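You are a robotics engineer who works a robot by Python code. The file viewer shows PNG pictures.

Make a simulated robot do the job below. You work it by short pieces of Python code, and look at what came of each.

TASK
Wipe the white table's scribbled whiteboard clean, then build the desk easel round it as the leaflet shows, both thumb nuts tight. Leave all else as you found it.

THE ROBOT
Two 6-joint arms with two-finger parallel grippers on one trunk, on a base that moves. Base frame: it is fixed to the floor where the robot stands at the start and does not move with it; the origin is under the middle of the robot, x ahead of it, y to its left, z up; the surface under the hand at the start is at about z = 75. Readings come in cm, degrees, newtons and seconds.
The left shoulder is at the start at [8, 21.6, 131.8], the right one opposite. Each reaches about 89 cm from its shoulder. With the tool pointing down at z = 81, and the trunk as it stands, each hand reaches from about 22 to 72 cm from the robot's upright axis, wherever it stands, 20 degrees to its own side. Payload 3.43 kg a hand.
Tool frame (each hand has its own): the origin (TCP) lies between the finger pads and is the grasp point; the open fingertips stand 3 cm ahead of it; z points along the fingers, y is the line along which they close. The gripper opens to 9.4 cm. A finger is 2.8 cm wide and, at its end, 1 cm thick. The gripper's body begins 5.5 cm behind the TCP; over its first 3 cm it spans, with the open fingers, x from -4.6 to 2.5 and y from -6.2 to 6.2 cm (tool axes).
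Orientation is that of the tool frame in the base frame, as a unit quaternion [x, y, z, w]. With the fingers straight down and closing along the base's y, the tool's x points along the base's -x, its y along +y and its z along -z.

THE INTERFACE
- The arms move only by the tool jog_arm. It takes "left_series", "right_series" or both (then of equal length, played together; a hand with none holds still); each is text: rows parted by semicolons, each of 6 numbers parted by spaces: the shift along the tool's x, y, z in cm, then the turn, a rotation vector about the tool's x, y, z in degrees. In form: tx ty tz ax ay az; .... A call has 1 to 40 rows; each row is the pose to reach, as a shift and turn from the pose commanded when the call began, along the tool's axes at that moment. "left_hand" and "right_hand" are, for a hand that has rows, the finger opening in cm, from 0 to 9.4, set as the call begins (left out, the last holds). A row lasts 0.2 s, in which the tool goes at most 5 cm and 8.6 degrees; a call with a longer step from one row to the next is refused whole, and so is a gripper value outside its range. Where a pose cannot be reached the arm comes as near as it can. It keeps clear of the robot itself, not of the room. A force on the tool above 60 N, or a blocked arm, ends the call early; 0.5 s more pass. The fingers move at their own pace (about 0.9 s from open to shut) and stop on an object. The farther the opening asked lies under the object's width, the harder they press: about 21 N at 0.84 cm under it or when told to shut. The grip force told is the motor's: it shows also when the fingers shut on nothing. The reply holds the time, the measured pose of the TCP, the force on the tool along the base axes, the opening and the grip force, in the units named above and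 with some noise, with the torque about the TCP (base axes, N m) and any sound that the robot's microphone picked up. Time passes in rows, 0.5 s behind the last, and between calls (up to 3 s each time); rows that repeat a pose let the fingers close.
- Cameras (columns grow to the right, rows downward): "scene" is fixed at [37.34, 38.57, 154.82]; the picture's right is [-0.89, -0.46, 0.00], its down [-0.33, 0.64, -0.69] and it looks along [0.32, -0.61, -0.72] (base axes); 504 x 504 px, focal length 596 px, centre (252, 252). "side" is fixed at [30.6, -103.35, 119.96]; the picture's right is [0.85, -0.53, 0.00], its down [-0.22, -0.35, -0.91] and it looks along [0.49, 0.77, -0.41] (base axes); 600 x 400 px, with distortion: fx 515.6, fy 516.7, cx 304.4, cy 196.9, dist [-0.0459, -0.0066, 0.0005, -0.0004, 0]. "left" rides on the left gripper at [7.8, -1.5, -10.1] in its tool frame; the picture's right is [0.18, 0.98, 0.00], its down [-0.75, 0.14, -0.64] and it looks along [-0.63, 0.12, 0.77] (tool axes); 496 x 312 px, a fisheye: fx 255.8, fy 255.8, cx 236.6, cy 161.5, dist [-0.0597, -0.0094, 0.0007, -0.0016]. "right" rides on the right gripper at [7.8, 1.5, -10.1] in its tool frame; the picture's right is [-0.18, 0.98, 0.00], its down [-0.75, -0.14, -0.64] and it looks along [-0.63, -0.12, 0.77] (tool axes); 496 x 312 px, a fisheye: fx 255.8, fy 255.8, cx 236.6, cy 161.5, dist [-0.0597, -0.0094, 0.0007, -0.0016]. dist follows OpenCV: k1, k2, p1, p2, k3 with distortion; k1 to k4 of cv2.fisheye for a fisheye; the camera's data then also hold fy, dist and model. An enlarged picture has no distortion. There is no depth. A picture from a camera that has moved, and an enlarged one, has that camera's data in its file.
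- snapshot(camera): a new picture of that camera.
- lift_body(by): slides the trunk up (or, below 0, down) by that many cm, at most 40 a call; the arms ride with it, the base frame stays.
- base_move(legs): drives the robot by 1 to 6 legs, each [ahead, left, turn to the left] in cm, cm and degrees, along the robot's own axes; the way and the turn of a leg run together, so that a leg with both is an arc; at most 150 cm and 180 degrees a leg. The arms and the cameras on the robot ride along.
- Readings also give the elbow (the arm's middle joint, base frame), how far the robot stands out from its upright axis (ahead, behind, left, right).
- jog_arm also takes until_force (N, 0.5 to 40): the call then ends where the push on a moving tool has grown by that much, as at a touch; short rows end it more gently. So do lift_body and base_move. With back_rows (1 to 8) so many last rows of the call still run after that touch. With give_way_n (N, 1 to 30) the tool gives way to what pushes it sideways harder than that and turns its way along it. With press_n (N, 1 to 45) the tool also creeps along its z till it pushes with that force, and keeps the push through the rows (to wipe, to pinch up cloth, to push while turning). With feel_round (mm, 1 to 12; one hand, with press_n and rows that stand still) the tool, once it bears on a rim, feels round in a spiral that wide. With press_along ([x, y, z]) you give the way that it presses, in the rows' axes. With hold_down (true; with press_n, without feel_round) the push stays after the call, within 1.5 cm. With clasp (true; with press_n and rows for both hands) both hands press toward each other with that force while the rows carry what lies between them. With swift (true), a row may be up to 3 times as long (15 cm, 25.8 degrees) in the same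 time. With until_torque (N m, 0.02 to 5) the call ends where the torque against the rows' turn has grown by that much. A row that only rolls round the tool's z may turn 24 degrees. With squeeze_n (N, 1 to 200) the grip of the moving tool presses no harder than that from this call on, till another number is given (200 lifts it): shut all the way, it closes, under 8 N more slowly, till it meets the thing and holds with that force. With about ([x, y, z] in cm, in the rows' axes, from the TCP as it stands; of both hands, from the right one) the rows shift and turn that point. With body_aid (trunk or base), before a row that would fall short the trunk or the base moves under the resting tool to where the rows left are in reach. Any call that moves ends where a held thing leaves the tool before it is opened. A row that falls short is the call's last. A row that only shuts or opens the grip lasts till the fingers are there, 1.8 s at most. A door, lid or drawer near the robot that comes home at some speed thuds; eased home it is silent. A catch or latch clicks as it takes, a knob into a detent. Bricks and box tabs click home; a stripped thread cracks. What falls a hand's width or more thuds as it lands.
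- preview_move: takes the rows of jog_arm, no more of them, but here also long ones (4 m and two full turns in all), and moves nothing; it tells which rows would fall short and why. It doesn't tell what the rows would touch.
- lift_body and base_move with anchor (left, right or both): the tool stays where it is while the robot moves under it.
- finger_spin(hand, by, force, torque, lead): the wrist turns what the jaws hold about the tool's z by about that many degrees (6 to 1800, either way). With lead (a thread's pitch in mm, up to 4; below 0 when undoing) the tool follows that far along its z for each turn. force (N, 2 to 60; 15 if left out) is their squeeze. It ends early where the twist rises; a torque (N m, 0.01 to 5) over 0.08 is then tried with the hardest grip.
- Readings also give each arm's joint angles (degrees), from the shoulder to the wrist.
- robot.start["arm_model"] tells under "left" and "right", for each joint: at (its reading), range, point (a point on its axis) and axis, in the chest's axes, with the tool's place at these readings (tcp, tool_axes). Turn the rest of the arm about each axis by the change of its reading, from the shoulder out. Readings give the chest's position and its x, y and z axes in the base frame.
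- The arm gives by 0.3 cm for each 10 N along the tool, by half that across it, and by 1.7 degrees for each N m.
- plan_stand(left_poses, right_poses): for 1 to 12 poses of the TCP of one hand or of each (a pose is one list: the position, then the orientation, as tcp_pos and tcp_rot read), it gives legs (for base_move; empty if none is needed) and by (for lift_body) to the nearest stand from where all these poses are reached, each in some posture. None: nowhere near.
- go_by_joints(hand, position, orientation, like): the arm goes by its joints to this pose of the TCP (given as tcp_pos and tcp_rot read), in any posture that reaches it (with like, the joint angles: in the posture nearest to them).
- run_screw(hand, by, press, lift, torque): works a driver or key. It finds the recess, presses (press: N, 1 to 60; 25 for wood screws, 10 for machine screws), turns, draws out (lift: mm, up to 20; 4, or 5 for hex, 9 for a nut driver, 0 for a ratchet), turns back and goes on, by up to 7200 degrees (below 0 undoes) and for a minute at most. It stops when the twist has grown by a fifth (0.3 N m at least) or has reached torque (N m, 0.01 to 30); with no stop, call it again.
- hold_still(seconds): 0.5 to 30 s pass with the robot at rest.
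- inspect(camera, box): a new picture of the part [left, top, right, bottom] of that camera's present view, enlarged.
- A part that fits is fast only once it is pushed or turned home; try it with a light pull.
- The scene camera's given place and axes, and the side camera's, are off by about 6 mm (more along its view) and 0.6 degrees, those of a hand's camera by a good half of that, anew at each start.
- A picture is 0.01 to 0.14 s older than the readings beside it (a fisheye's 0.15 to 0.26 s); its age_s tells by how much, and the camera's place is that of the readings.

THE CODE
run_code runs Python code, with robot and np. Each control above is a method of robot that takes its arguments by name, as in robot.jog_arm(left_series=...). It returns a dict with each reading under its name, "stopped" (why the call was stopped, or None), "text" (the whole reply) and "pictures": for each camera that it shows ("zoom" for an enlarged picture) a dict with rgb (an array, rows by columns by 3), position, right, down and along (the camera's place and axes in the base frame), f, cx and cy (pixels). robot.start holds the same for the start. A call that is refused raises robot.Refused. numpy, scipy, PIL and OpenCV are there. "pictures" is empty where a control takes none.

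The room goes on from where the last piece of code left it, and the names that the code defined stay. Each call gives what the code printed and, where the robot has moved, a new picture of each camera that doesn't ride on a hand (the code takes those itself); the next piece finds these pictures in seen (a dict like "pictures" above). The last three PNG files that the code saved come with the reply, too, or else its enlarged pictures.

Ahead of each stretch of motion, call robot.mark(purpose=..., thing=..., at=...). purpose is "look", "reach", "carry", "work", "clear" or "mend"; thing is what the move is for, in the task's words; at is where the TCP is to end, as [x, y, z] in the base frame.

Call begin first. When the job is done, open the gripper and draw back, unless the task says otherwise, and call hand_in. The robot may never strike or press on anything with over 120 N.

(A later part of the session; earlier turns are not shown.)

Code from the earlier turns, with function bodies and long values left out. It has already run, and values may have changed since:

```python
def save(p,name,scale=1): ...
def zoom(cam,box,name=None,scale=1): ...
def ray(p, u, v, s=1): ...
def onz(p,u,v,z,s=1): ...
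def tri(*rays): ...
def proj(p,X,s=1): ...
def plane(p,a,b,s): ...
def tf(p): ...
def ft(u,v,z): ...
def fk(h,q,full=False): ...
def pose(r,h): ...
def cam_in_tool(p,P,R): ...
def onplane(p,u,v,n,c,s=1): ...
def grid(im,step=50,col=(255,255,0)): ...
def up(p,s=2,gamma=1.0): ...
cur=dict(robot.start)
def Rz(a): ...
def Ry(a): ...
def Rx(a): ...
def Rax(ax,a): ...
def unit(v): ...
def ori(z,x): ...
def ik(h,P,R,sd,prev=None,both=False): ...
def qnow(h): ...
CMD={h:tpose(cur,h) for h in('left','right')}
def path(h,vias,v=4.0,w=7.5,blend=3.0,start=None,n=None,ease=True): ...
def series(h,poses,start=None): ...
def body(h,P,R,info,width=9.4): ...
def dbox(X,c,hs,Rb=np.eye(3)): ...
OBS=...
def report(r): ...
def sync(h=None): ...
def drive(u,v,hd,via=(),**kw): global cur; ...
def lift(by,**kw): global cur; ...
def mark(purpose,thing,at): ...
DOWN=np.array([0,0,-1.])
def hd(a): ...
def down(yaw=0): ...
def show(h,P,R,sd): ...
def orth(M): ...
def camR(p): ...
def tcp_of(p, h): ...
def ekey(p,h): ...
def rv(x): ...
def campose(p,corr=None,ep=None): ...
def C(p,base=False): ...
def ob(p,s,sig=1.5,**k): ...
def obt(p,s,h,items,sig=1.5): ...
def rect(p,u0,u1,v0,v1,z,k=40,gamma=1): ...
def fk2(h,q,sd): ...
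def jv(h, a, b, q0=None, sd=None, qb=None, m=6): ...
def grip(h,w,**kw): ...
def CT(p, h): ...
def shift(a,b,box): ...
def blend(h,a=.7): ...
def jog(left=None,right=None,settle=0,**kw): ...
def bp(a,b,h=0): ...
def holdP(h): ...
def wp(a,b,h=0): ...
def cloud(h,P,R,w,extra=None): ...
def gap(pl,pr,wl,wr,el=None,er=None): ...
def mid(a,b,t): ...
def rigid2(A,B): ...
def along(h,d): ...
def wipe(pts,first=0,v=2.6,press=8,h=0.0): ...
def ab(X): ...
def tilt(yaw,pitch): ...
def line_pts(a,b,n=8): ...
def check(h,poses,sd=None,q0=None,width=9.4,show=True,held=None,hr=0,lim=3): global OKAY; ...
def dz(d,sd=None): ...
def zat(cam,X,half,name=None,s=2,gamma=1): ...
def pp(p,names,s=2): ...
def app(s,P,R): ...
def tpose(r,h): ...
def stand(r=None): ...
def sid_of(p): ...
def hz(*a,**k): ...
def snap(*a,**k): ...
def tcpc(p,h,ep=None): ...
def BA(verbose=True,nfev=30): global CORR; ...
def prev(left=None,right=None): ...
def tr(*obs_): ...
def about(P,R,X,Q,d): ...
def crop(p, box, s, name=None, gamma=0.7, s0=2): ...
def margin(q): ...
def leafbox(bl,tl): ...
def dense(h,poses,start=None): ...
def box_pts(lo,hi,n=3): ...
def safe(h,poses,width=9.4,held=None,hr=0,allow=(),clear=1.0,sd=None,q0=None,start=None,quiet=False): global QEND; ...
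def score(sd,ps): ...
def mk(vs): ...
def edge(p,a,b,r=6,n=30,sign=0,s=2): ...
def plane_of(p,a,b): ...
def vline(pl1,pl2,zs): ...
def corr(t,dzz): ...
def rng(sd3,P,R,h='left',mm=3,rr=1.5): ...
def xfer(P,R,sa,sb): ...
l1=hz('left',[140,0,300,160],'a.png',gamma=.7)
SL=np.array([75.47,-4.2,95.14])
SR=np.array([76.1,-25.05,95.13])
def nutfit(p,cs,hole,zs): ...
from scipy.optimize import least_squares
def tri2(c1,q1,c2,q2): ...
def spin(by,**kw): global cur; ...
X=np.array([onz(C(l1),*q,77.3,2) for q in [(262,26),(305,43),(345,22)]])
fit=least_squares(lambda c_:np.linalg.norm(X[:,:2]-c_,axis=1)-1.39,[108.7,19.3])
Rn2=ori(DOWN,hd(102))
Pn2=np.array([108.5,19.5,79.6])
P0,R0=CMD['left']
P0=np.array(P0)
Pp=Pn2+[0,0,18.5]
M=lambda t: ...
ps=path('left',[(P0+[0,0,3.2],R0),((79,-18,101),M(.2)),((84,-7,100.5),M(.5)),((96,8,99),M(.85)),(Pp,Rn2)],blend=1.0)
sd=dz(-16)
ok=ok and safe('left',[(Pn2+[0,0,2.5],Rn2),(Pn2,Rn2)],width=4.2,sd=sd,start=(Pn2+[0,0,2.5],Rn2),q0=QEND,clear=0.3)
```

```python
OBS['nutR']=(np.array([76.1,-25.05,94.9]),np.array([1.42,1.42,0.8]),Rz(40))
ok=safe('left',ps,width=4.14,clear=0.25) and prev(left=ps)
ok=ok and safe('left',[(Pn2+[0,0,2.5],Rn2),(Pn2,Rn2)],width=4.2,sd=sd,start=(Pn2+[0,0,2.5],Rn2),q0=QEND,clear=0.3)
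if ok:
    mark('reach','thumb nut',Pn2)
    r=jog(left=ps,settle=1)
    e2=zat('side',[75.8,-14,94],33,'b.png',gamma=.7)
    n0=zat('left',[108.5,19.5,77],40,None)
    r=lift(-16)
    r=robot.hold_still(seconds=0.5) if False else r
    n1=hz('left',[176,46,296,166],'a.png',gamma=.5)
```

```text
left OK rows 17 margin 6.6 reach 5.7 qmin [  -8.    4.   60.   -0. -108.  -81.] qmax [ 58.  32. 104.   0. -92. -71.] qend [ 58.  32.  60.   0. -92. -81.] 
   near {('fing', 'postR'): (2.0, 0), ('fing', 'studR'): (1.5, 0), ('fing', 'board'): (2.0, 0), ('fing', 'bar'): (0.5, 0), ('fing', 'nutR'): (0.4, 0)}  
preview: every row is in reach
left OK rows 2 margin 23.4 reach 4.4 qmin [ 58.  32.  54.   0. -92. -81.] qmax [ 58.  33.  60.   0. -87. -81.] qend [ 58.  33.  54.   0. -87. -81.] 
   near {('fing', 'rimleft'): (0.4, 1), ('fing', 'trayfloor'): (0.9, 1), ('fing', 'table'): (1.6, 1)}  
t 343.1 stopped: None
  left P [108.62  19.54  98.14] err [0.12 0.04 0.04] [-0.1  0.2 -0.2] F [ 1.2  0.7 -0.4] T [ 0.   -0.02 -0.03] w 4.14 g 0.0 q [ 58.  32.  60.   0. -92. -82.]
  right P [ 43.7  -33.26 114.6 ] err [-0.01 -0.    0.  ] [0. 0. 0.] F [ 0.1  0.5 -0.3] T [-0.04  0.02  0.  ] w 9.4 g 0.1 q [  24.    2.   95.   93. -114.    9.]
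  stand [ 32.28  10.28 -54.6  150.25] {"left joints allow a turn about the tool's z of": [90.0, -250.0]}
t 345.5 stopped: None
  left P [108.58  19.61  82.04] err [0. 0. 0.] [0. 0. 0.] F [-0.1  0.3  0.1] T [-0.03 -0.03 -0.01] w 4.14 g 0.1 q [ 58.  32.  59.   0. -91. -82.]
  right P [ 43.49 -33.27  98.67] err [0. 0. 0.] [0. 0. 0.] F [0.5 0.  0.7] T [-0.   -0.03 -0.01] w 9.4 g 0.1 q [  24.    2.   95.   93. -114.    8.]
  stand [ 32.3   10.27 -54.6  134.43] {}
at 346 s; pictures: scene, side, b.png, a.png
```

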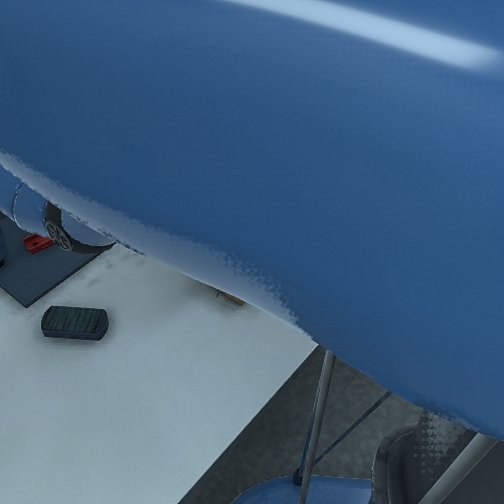

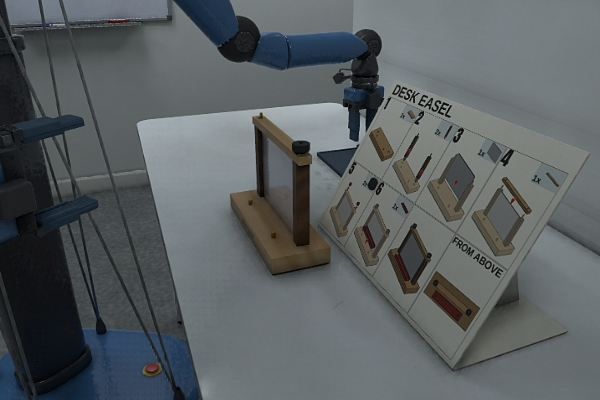

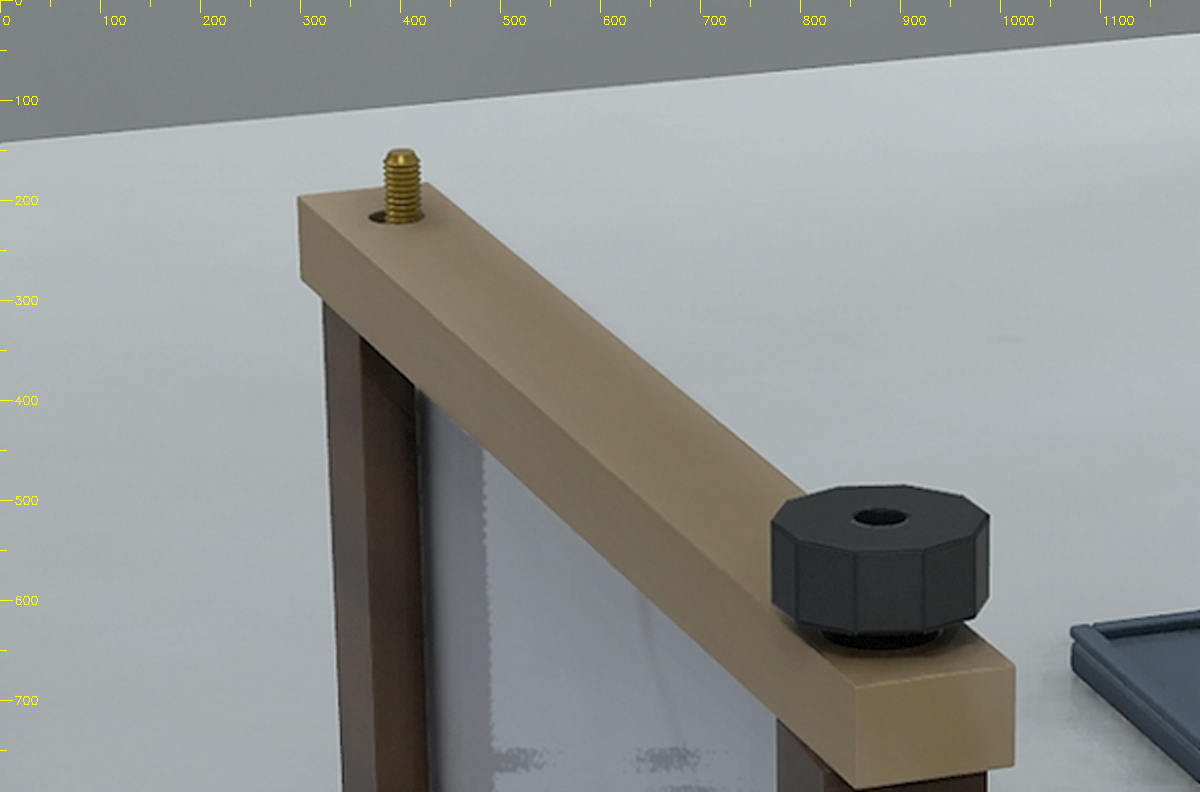

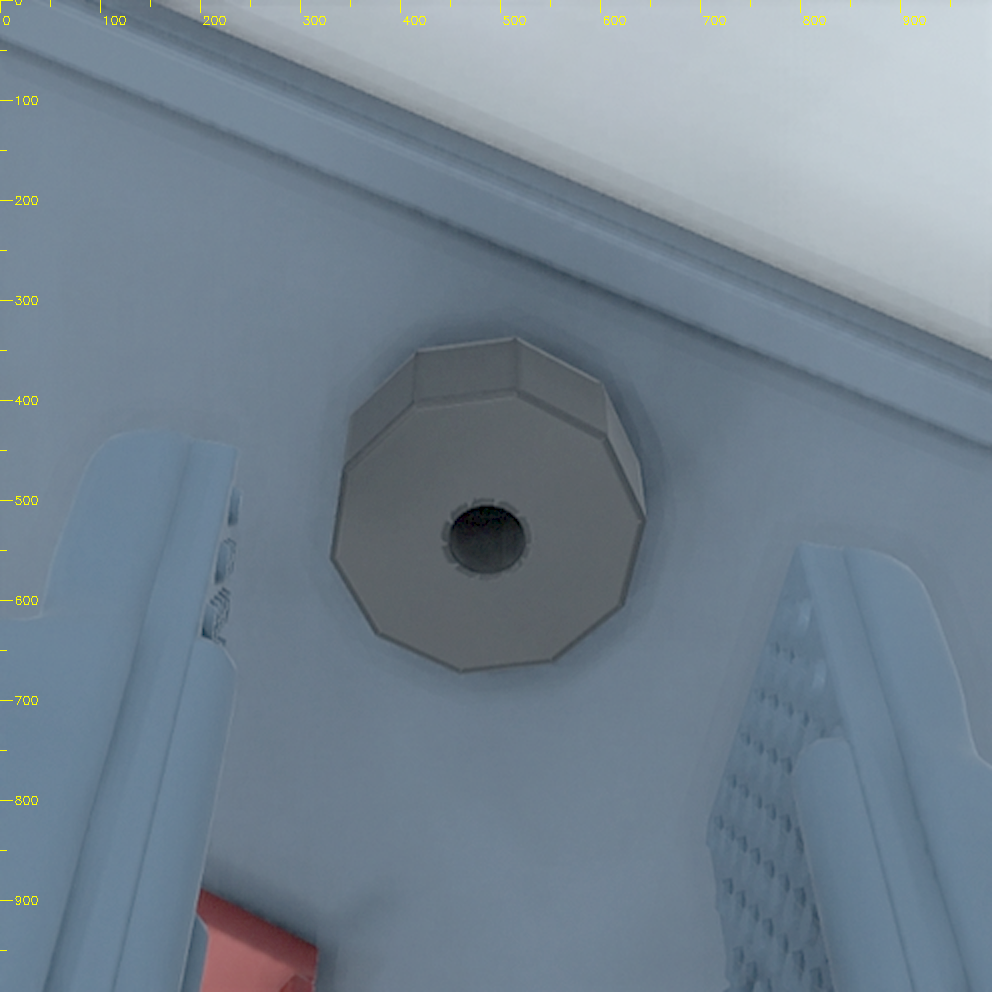

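```python
cs=[(413,399),(518,388),(607,434),(646,520),(625,605),(553,661),(462,672),(376,634),(331,559),(343,466)]
nutfit(n1,cs,(487,540),(4.4,4.6,4.8,5.0))
ct=CT(n1,'left')
print('rim inner top',[onplane(ct,*q,[0,0,1],5.65,2).round(2) for q in [(200,113),(500,243),(800,368)]])
print('side view nut2:',onplane(C(zat('side',[108.5,19.5,78],33,'b.png',gamma=.6)),600,400,[0,1,0],19.5,2))
```

```text
4.4 c [ 0.25 -0.06  4.4 ] r 1.348 ang -0.0 hole [ 0.23 -0.06  4.4 ]
4.6 c [ 0.14 -0.04  4.6 ] r 1.367 ang -0.0 hole [ 0.12 -0.04  4.6 ]
4.8 c [ 0.04 -0.02  4.8 ] r 1.385 ang -0.0 hole [ 0.02 -0.02  4.8 ]
5.0 c [-0.06  0.    5.  ] r 1.404 ang -0.0 hole [-0.08  0.    5.  ]
rim inner top [array([ 2.84, -2.84,  5.65]), array([ 2.26, -0.32,  5.65]), array([1.68, 2.43, 5.65])]
side view nut2: [108.43  19.5   78.19]
at 346 s; pictures: b.png
```

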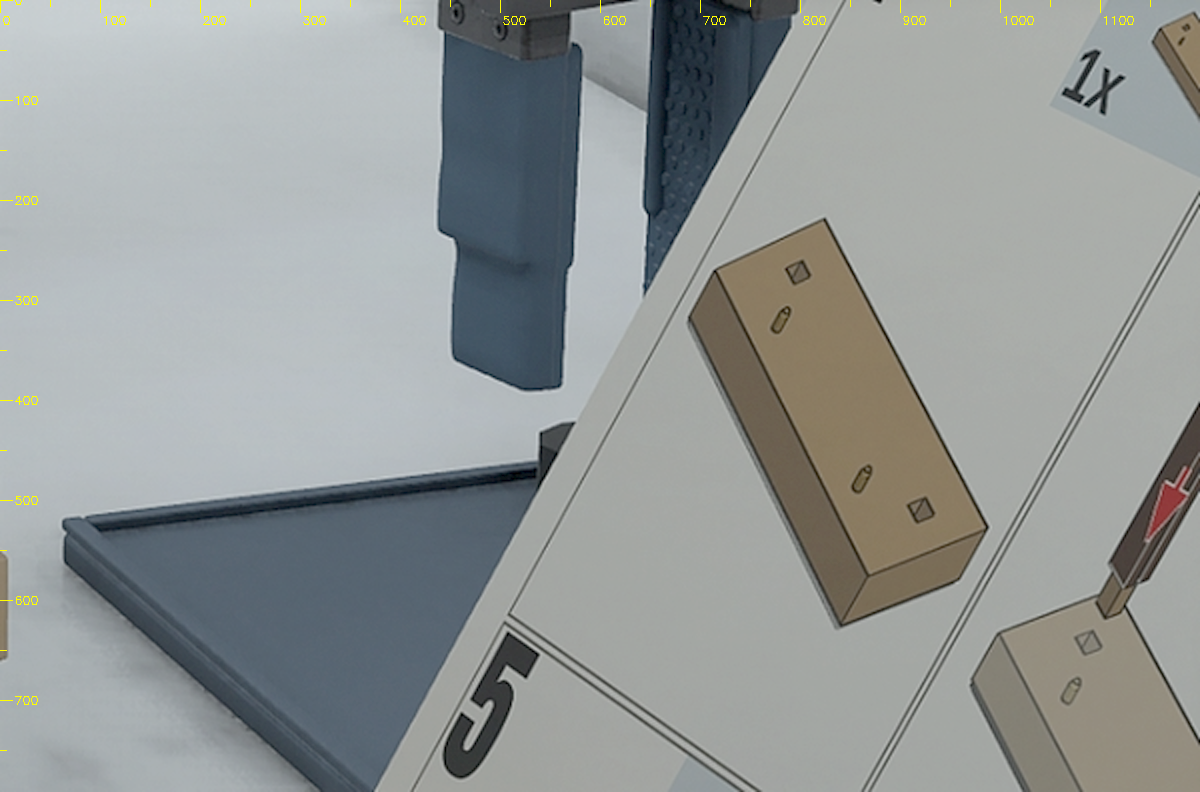

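```python
Pm,Rm=tpose(cur,'left');P0,R0=CMD['left'];P0=np.array(P0)
Pg=P0+R0@np.array([0.07,-0.03,2.5])
ps=path('left',[(Pg,R0)],v=0.8)
r=jog(left=ps,lw=3.7,until_force=3,settle=1)
n2=hz('left',[196,76,286,166],'a.png',gamma=.5)
if not r['stopped']:
    r=jog(left=[CMD['left']],lw=0,squeeze_n=200)
    n3=hz('left',[196,76,286,166],'b.png',gamma=.5)
```

```text
t 347.4 stopped: None
  left P [108.61  19.72  79.69] err [0.08 0.05 0.15] [ 0.2  0.  -0. ] F [-0.2 -0.4  0. ] T [ 0.03 -0.03 -0.01] w 3.74 g 0.0 q [ 58.  33.  53.   0. -86. -82.]
  right P [ 43.58 -33.26  98.72] err [0.09 0.01 0.05] [0. 0. 0.] F [-0.4  0.2  0.3] T [ 0.02 -0.03 -0.02] w 9.4 g 0.0 q [  24.    2.   95.   93. -114.    8.]
  stand [ 32.34  10.24 -54.6  134.43] {"left joints allow a turn about the tool's z of": [90.0, -250.0]}
t 348.1 stopped: None
  left P [108.63  19.71  79.66] err [ 0.02 -0.01 -0.03] [0. 0. 0.] F [ 0.6  0.2 -1. ] T [ 0.   -0.01 -0.03] w 2.71 g 20.3 q [ 58.  33.  53.   0. -86. -82.]
  right P [ 43.58 -33.25  98.72] err [0.01 0.01 0.  ] [0. 0. 0.] F [-0.8  0.2  0.2] T [0.04 0.01 0.  ] w 9.4 g 0.1 q [  24.    2.   95.   93. -114.    8.]
  stand [ 32.34  10.24 -54.6  134.43] {'left_mean force': [0.13, -0.12, 0.3], 'right_mean force': [-0.15, 0.0, 0.03], "left joints allow a turn about the tool's z of": [90.0, -250.0]}
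at 348 s; pictures: scene, side, a.png, b.png
```

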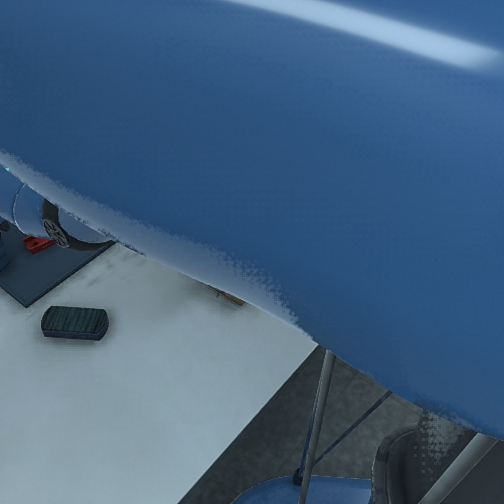

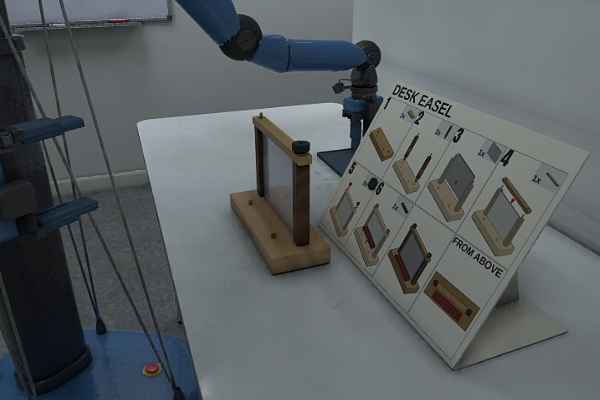

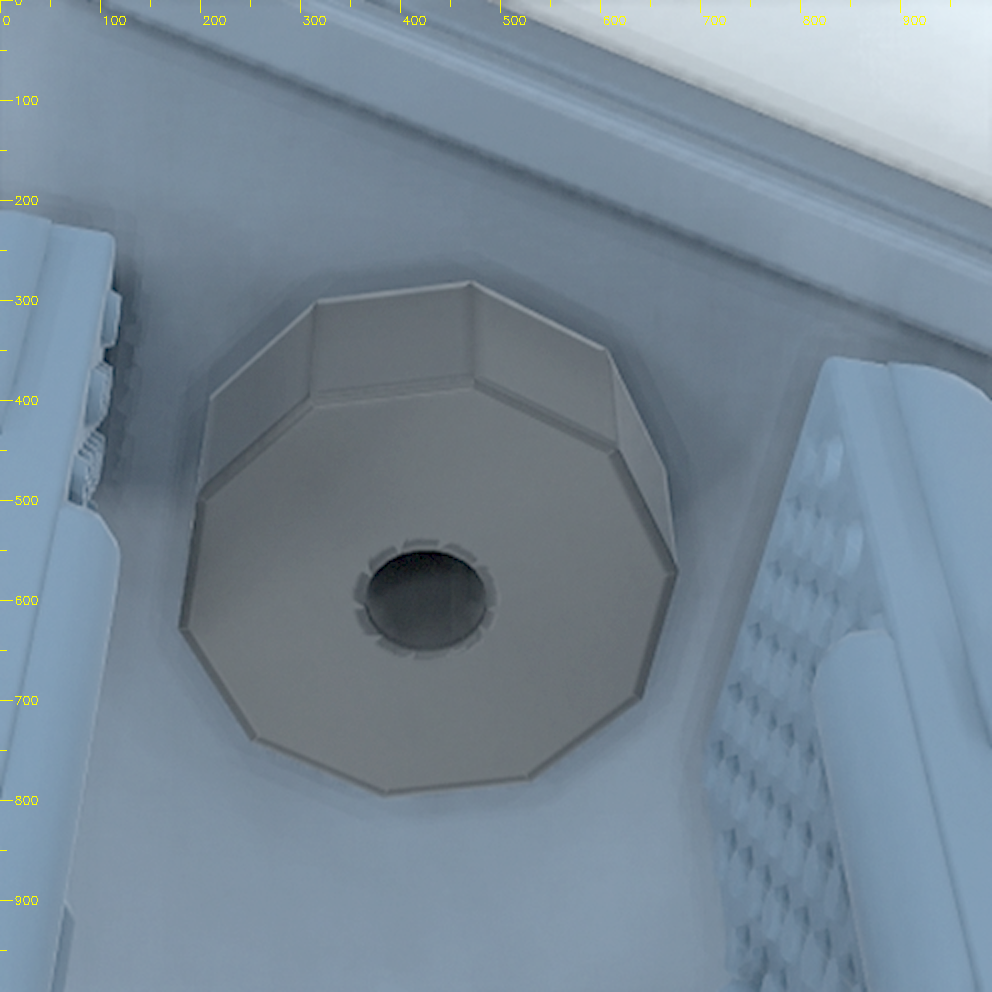

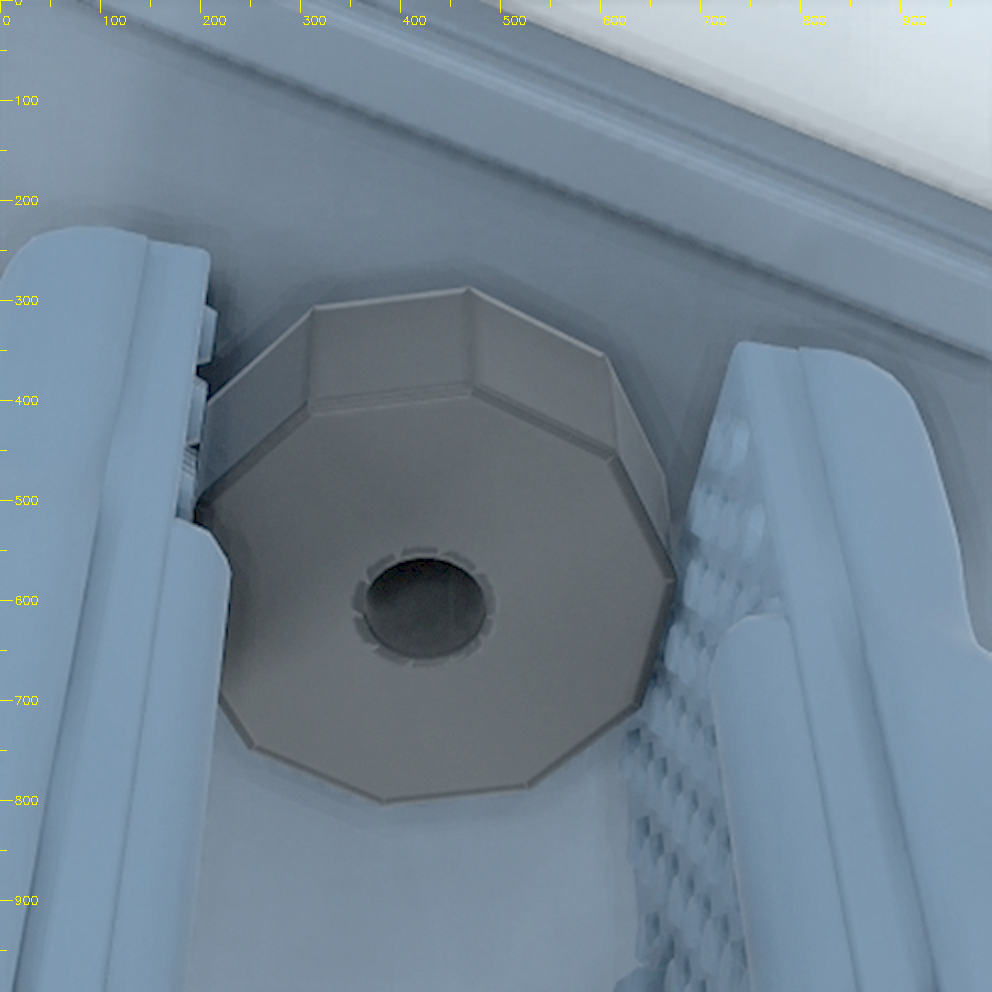

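```python
cs2=[(309,404),(472,384),(615,454),(676,580),(641,707),(528,788),(383,803),(250,748),(180,635),(198,505)]
nutfit(n3,cs2,(424,608),(2.1,2.25,2.4))
SL2=onplane(C(e2),400,153,[0,1,0],-4.2,2);print('stud now',SL2)
NUT=np.array([[1.42*np.cos(a),1.42*np.sin(a),z_] for a in np.linspace(0,6.28,11) for z_ in(2.2,3.8)])
Rn=ori(DOWN,hd(92))
Ph=np.array([SL2[0]+0.05,-4.2+0.1+0.12,99.85])
sd=dz(16);st=(np.array(CMD['left'][0])+[0,0,16],CMD['left'][1])
vs=[((97,12,99),Ry(-2)@Rn2),((82,1,100.4),Ry(-2)@Rn),(Ph+[1.5,1.2,0.5],Rn),(Ph,Rn)]
ps=path('left',vs,start=st,v=3.5)
if safe('left',ps,width=2.7,held=NUT,sd=sd,start=st,clear=0.7):
    mark('carry','thumb nut',Ph-[0,0,1.4])
    r=lift(16)
    ps=path('left',vs,v=3.5)
    if r['left_width']>2.4 and safe('left',ps,width=2.7,held=NUT,clear=0.7) and prev(left=ps):
        r=jog(left=ps,settle=2)
        l5=hz('left',[196,66,286,156],'a.png',gamma=.6)
        d5=zat('side',SL+[0,0,1],33,'b.png',gamma=.6)
        r5=zat('right',SL+[0,0,1],22,'c.png',gamma=.6)
```

```text
2.1 c [-0.04 -0.01  2.1 ] r 1.361 ang 0.0 hole [-0.04 -0.02  2.1 ]
2.25 c [-0.13  0.01  2.25] r 1.378 ang 0.0 hole [-0.14  0.    2.25]
2.4 c [-0.23  0.02  2.4 ] r 1.395 ang 0.0 hole [-0.23  0.02  2.4 ]
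stud now [75.53 -4.2  95.13]
left OK rows 14 margin 6.6 reach 4.5 qmin [  11.   -9.   54.   -1. -108.  -82.] qmax [ 58.  32. 117.   0. -87. -44.] qend [  11.   -9.  117.    0. -108.  -44.] 
   near {('fing', 'studL'): (1.9, 13), ('held', 'bar'): (1.9, 13), ('held', 'studL'): (1.1, 13), ('fing', 'bar'): (2.7, 13)}  
t 350.7 stopped: None
  left P [108.57  19.66  95.5 ] err [0. 0. 0.] [0. 0. 0.] F [-0.6  0.4  0.4] T [-0.02 -0.02 -0.04] w 2.71 g 21.0 q [ 58.  33.  54.   0. -87. -82.]
  right P [ 43.66 -33.23 114.6 ] err [0. 0. 0.] [0. 0. 0.] F [-0.4 -0.5  0.5] T [ 0.01  0.   -0.02] w 9.4 g 0.0 q [  24.    2.   95.   93. -114.    8.]
  stand [ 32.3   10.38 -54.6  150.08] {}
left OK rows 14 margin 5.9 reach 4.6 qmin [  11.   -9.   55.   -1. -109.  -82.] qmax [ 58.  32. 118.   0. -87. -44.] qend [  11.   -9.  118.    0. -109.  -44.] 
   near {('fing', 'studL'): (1.9, 13), ('held', 'bar'): (1.9, 13), ('held', 'studL'): (1.1, 13), ('fing', 'bar'): (2.7, 13)}  
preview: every row is in reach
t 353.9 stopped: None
  left P [75.55 -3.88 99.89] err [-0.03  0.1   0.04] [ 0.  -0.3  0.1] F [-0.7  0.1 -0.1] T [ 0.02 -0.02  0.03] w 2.71 g 20.9 q [  11.  -10.  118.   -0. -108.  -44.]
  right P [ 43.64 -33.23 114.65] err [-0.02  0.01  0.05] [0. 0. 0.] F [0.3 0.2 0. ] T [0.02 0.02 0.  ] w 9.4 g 0.0 q [  24.    2.   95.   93. -114.    9.]
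  stand [ 32.27  10.4  -54.6  150.09] {'left_mean force': [-0.33, -0.73, 0.14], 'right_mean force': [-0.06, 0.22, 0.17], "left joints allow a turn about the tool's z of": [120.0, -210.0]}
at 354 s; pictures: scene, side, a.png, b.png, c.png
```

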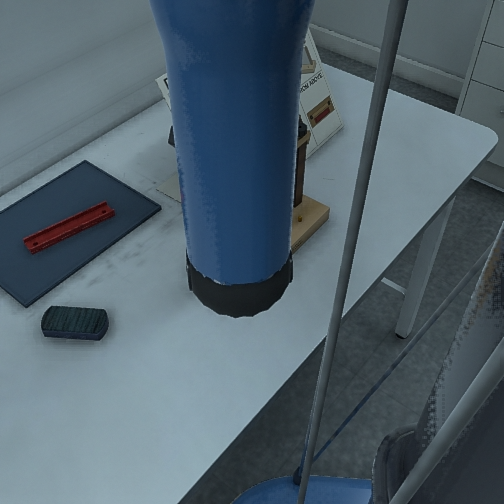

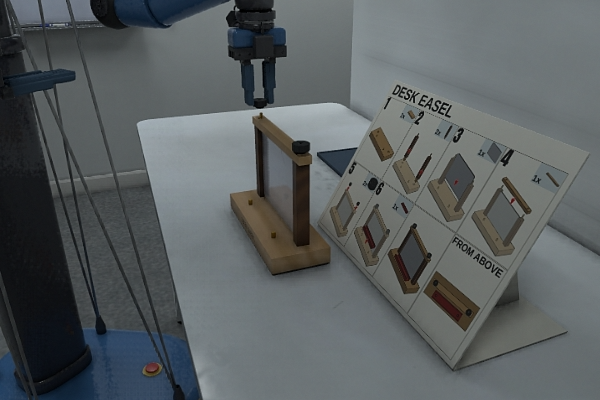

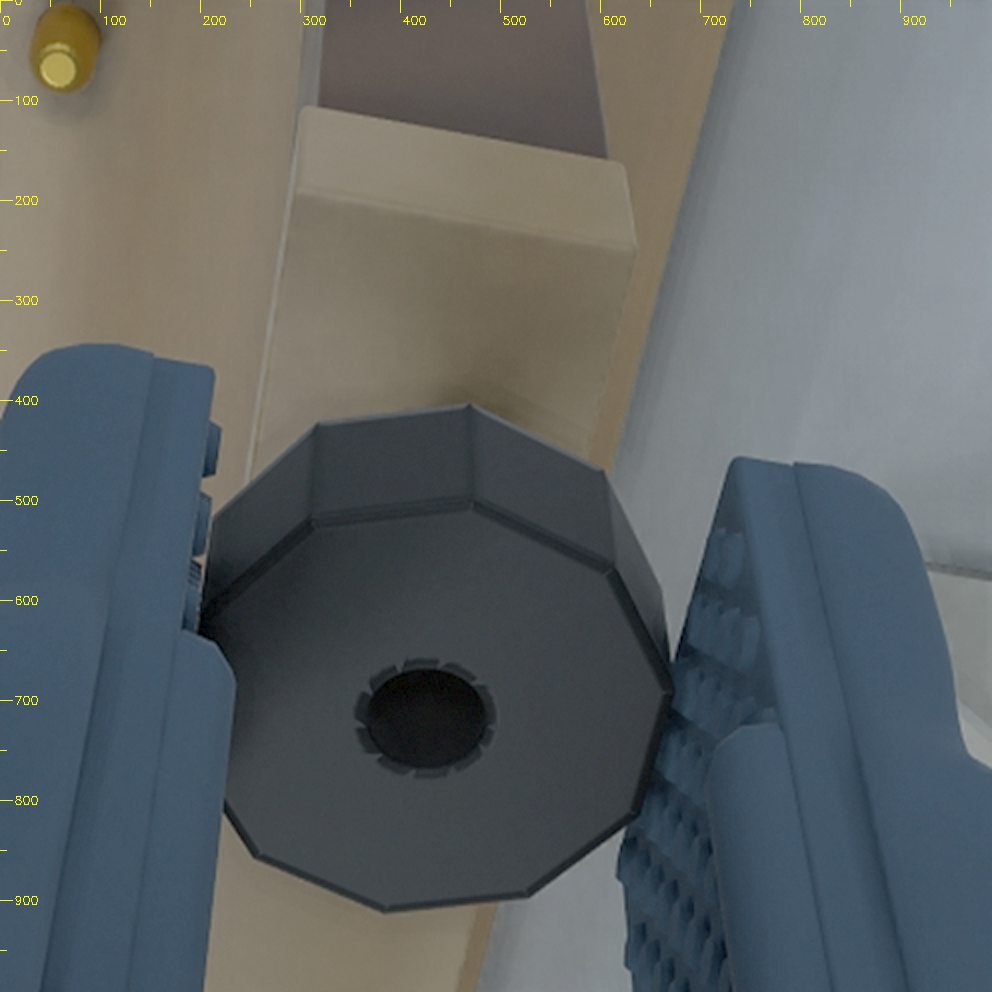

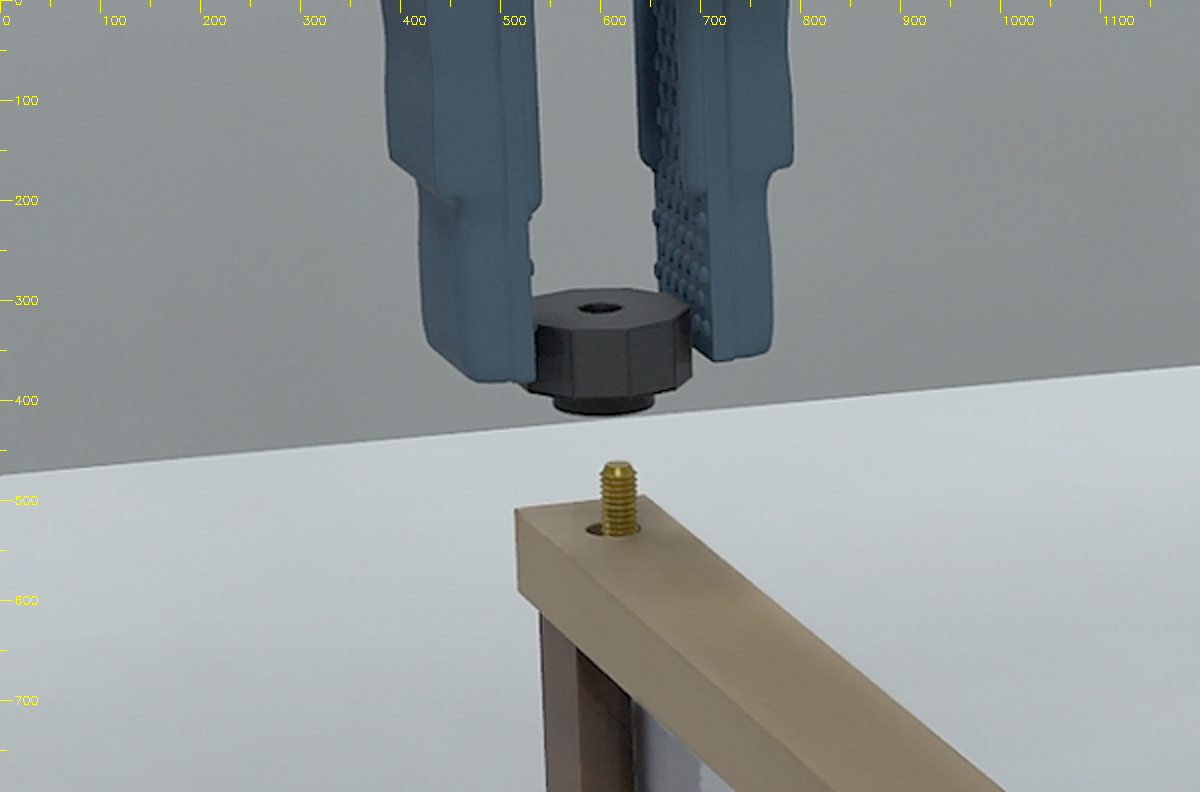

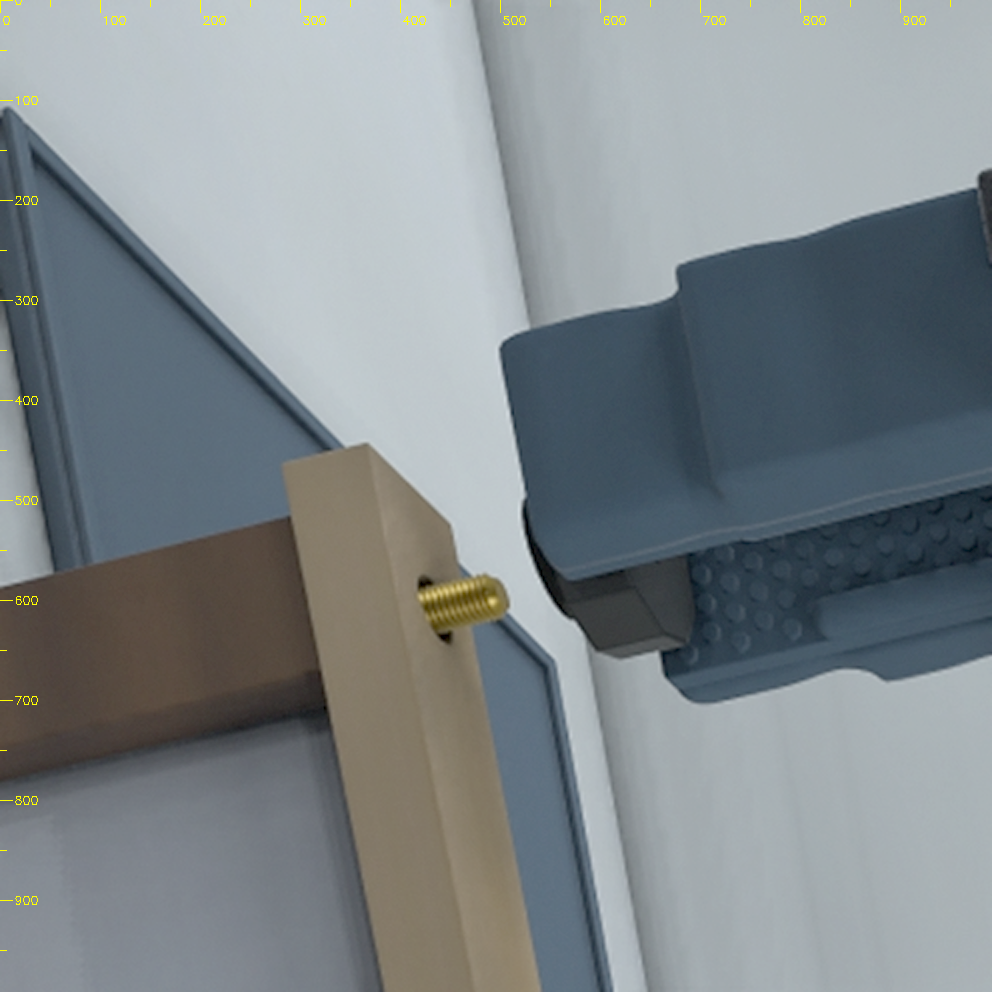

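```python
cd,cr,cl=C(d5),C(r5),C(l5)
A1_,e=tri2(cd,(514,510),cr,(367,444));A2_,e2_=tri2(cd,(644,495),cr,(449,524));St,e3=tri2(cd,(618,465),cr,(501,595));print(A1_,e,A2_,e2_,St,e3)
H1=onz(cl,297,190,A1_[2],2);H2=onz(cl,636,248,A2_[2],2);print(H1,H2)
off=((H1-A1_)+(H2-A2_))/2;print('off',off)
c6=dict(cl);c6['position']=cl['position']-off
Xn,e=tri2(c6,(426,718),cd,(600,307));print('nut top',Xn,e,'need',(St-Xn)[:2])
Pm,Rm=tpose(cur,'left');print('tool z',Rm[:,2].round(4),'nut in tool',Rm.T@(Xn+off-Pm))
# check in right cam: collar / corner
print('nut top proj right',proj(cr,Xn,2),'bottom',proj(cr,Xn-[0,0,1.55],2),'side bottom',proj(cd,Xn-[0,0,1.55],2))
```

```text
[74.22 -2.71 94.16] 0.021160036673741188 [76.38 -2.61 94.16] 0.0028007046429063937 [75.51 -4.34 95.17] 0.005939596445550217
[74.36 -2.65 94.16] [76.51 -2.56 94.16]
off [0.14 0.05 0.  ]
nut top [75.36 -4.12 97.62] 0.041971976870144 need [ 0.15 -0.22]
tool z [ 0.01  0.   -1.  ] nut in tool [-0.18 -0.08  2.27]
nut top proj right [647.36 536.29] bottom [548.91 560.02] side bottom [602.55 405.87]
at 354 s; pictures: none, as the robot has not moved
```

```python
P0,R0=CMD['left'];P0=np.array(P0);print(P0,Pm)
dd=np.array([0.15,-0.22,0])+(Pm-P0)*[0.5,0.5,0]
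mark('work','thumb nut',P0+dd-[0,0,2.0])
r=jog(left=[(P0+dd+[0,0,-h_],R0) for h_ in (0.25,0.55)],settle=2)
l5=hz('left',[196,66,286,156],'a.png',gamma=.6)
d5=zat('side',SL+[0,0,1],33,'b.png',gamma=.6)
r5=zat('right',SL+[0,0,1],22,'c.png',gamma=.6)
```

```text
[75.56 -3.91 99.88] [75.55 -3.88 99.89]
t 354.8 stopped: None
  left P [75.73 -4.21 99.27] err [ 0.02 -0.1  -0.06] [ 0.  -0.1  0. ] F [-0.9  0.5 -0.4] T [-0.02 -0.    0.02] w 2.71 g 21.4 q [  11.   -9.  117.   -0. -107.  -44.]
  right P [ 43.63 -33.23 114.65] err [-0.02 -0.    0.02] [0. 0. 0.] F [1.  0.1 0.5] T [-0.03 -0.02 -0.02] w 9.4 g 0.0 q [  24.    2.   95.   93. -114.    9.]
  stand [ 32.26  10.39 -54.6  150.09] {'left_mean force': [0.32, 0.24, -0.5], 'right_mean force': [-0.38, 0.03, -0.04], "left joints allow a turn about the tool's z of": [120.0, -210.0]}
at 355 s; pictures: scene, side, a.png, b.png, c.png
```

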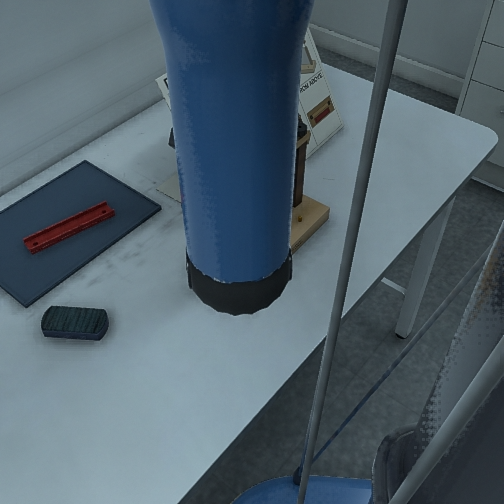

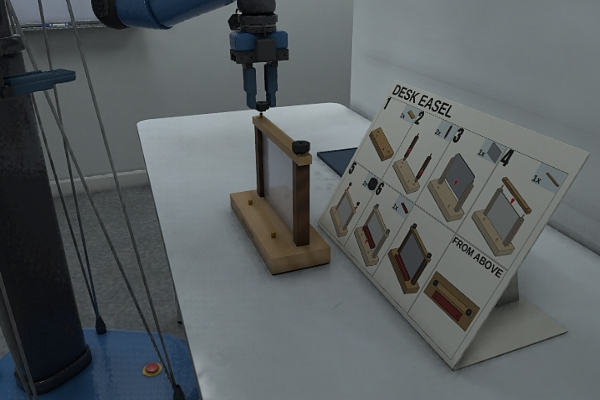

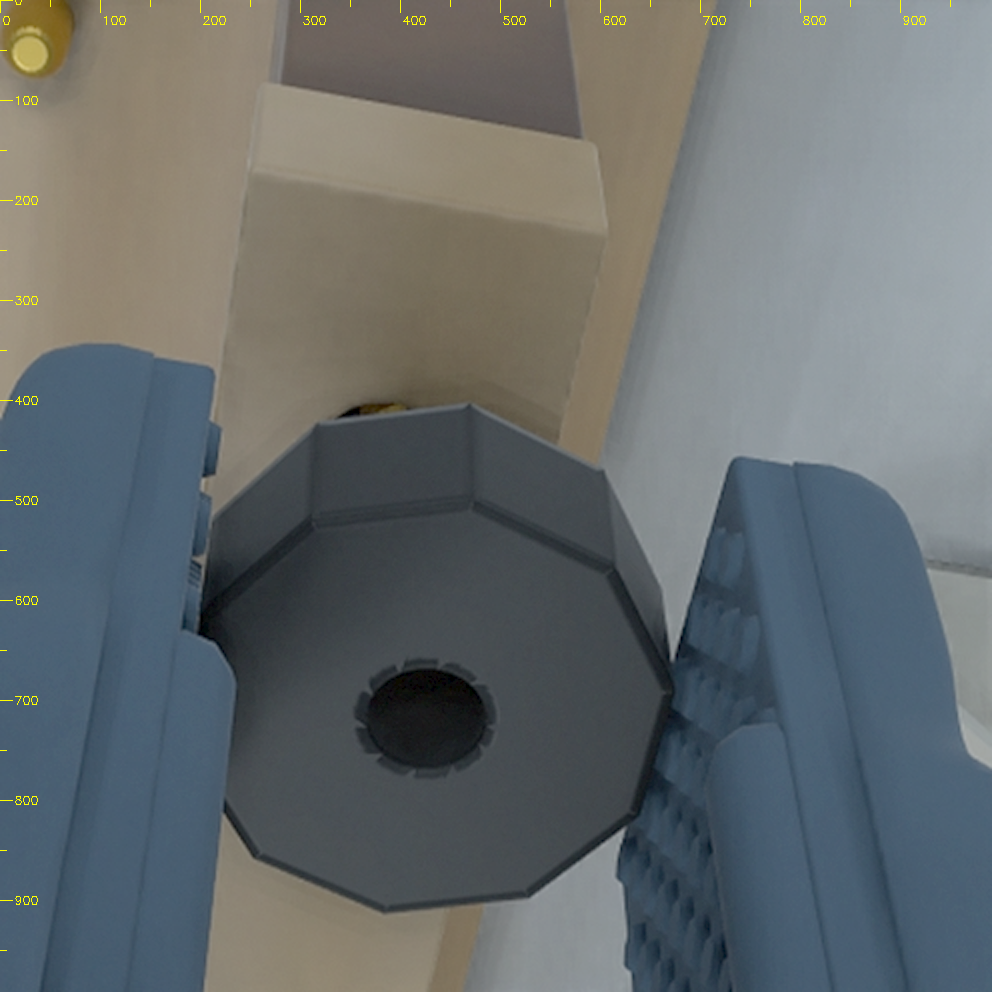

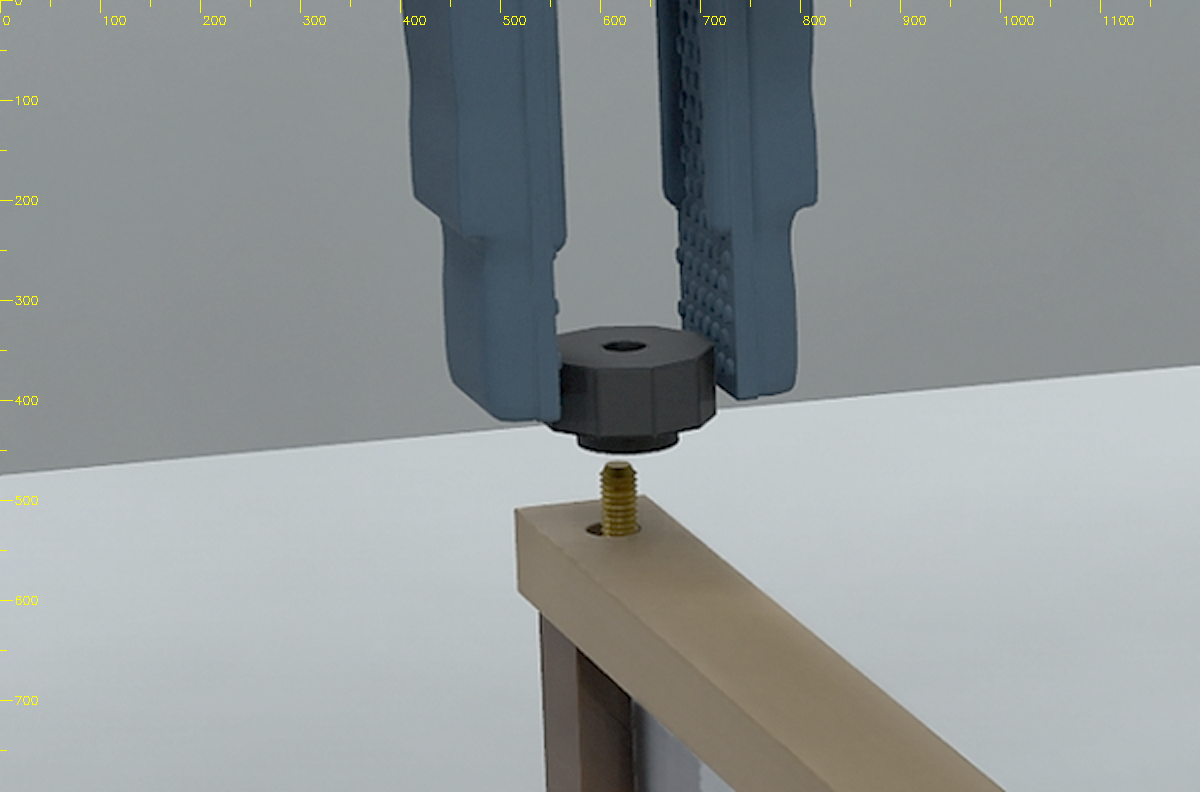

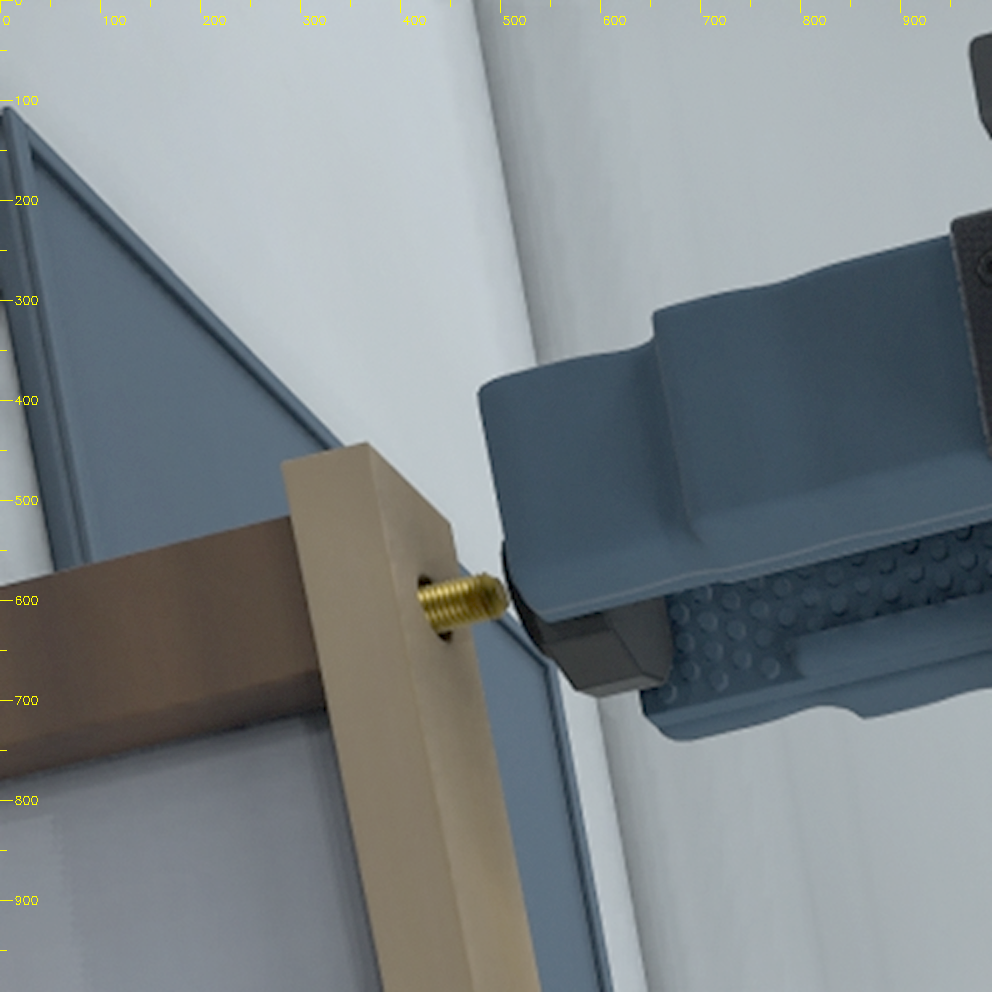

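```python
cd,cr,cl=C(d5),C(r5),C(l5)
H1=onz(cl,251,172,A1_[2],2);H2=onz(cl,607,231,A2_[2],2)
off=((H1-A1_)+(H2-A2_))/2;print('off',off,H1-A1_,H2-A2_)
c6=dict(cl);c6['position']=cl['position']-off
Xn,e=tri2(c6,(426,718),cd,(624,345));print('nut top',Xn,e,'need',(St-Xn)[:2])
print('side bottom',proj(cd,Xn-[0,0,1.55],2))
```

```text
off [0.07 0.13 0.  ] [0.07 0.12 0.  ] [0.07 0.13 0.  ]
nut top [75.65 -4.4  97.06] 0.02447772239040192 need [-0.14  0.06]
side bottom [626.92 443.38]
at 355 s; pictures: none, as the robot has not moved
```

```python
Pm,Rm=tpose(cur,'left');P0,R0=CMD['left'];P0=np.array(P0);print(P0,Pm)
dd=np.array([-0.11,0.05,0])
ps=[(P0+dd+[0,0,-h_],R0) for h_ in (0.05,0.15,0.28,0.4,0.52,0.64,0.76,0.88,1.0,1.12)]
r=jog(left=ps,until_force=2.5)
l5=hz('left',[196,66,286,156],'a.png',gamma=.6)
d5=zat('side',SL+[0,0,1],33,'b.png',gamma=.6)
```

```text
[75.72 -4.19 99.29] [75.73 -4.21 99.27]
t 357.6 stopped: stopped in row 10 (left hand): the force on the tool changed by as much as was asked; the commanded pose now lies on the row's line, as far along as the tool got
  left P [75.41 -4.07 98.39] err [-0.2   0.07  0.22] [ 0. -0.  0.] F [-0.1 -0.3  1. ] T [ 0.   -0.01  0.  ] w 2.71 g 20.6 q [  10.  -10.  115.   -0. -106.  -44.]
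  right P [ 43.63 -33.23 114.65] err [-0. -0.  0.] [0. 0. 0.] F [-0.7  0.7 -1.2] T [-0.01  0.03 -0.01] w 9.4 g 0.1 q [  24.    2.   95.   93. -114.    9.]
  stand [ 32.26  10.39 -54.6  150.09] {"left joints allow a turn about the tool's z of": [120.0, -210.0], 'stopped in row 10 (left hand)': "the force on the tool changed by as much as was asked; the commanded pose now lies on the row's line, as far along as the tool got"}
at 358 s; pictures: scene, side, a.png, b.png
```

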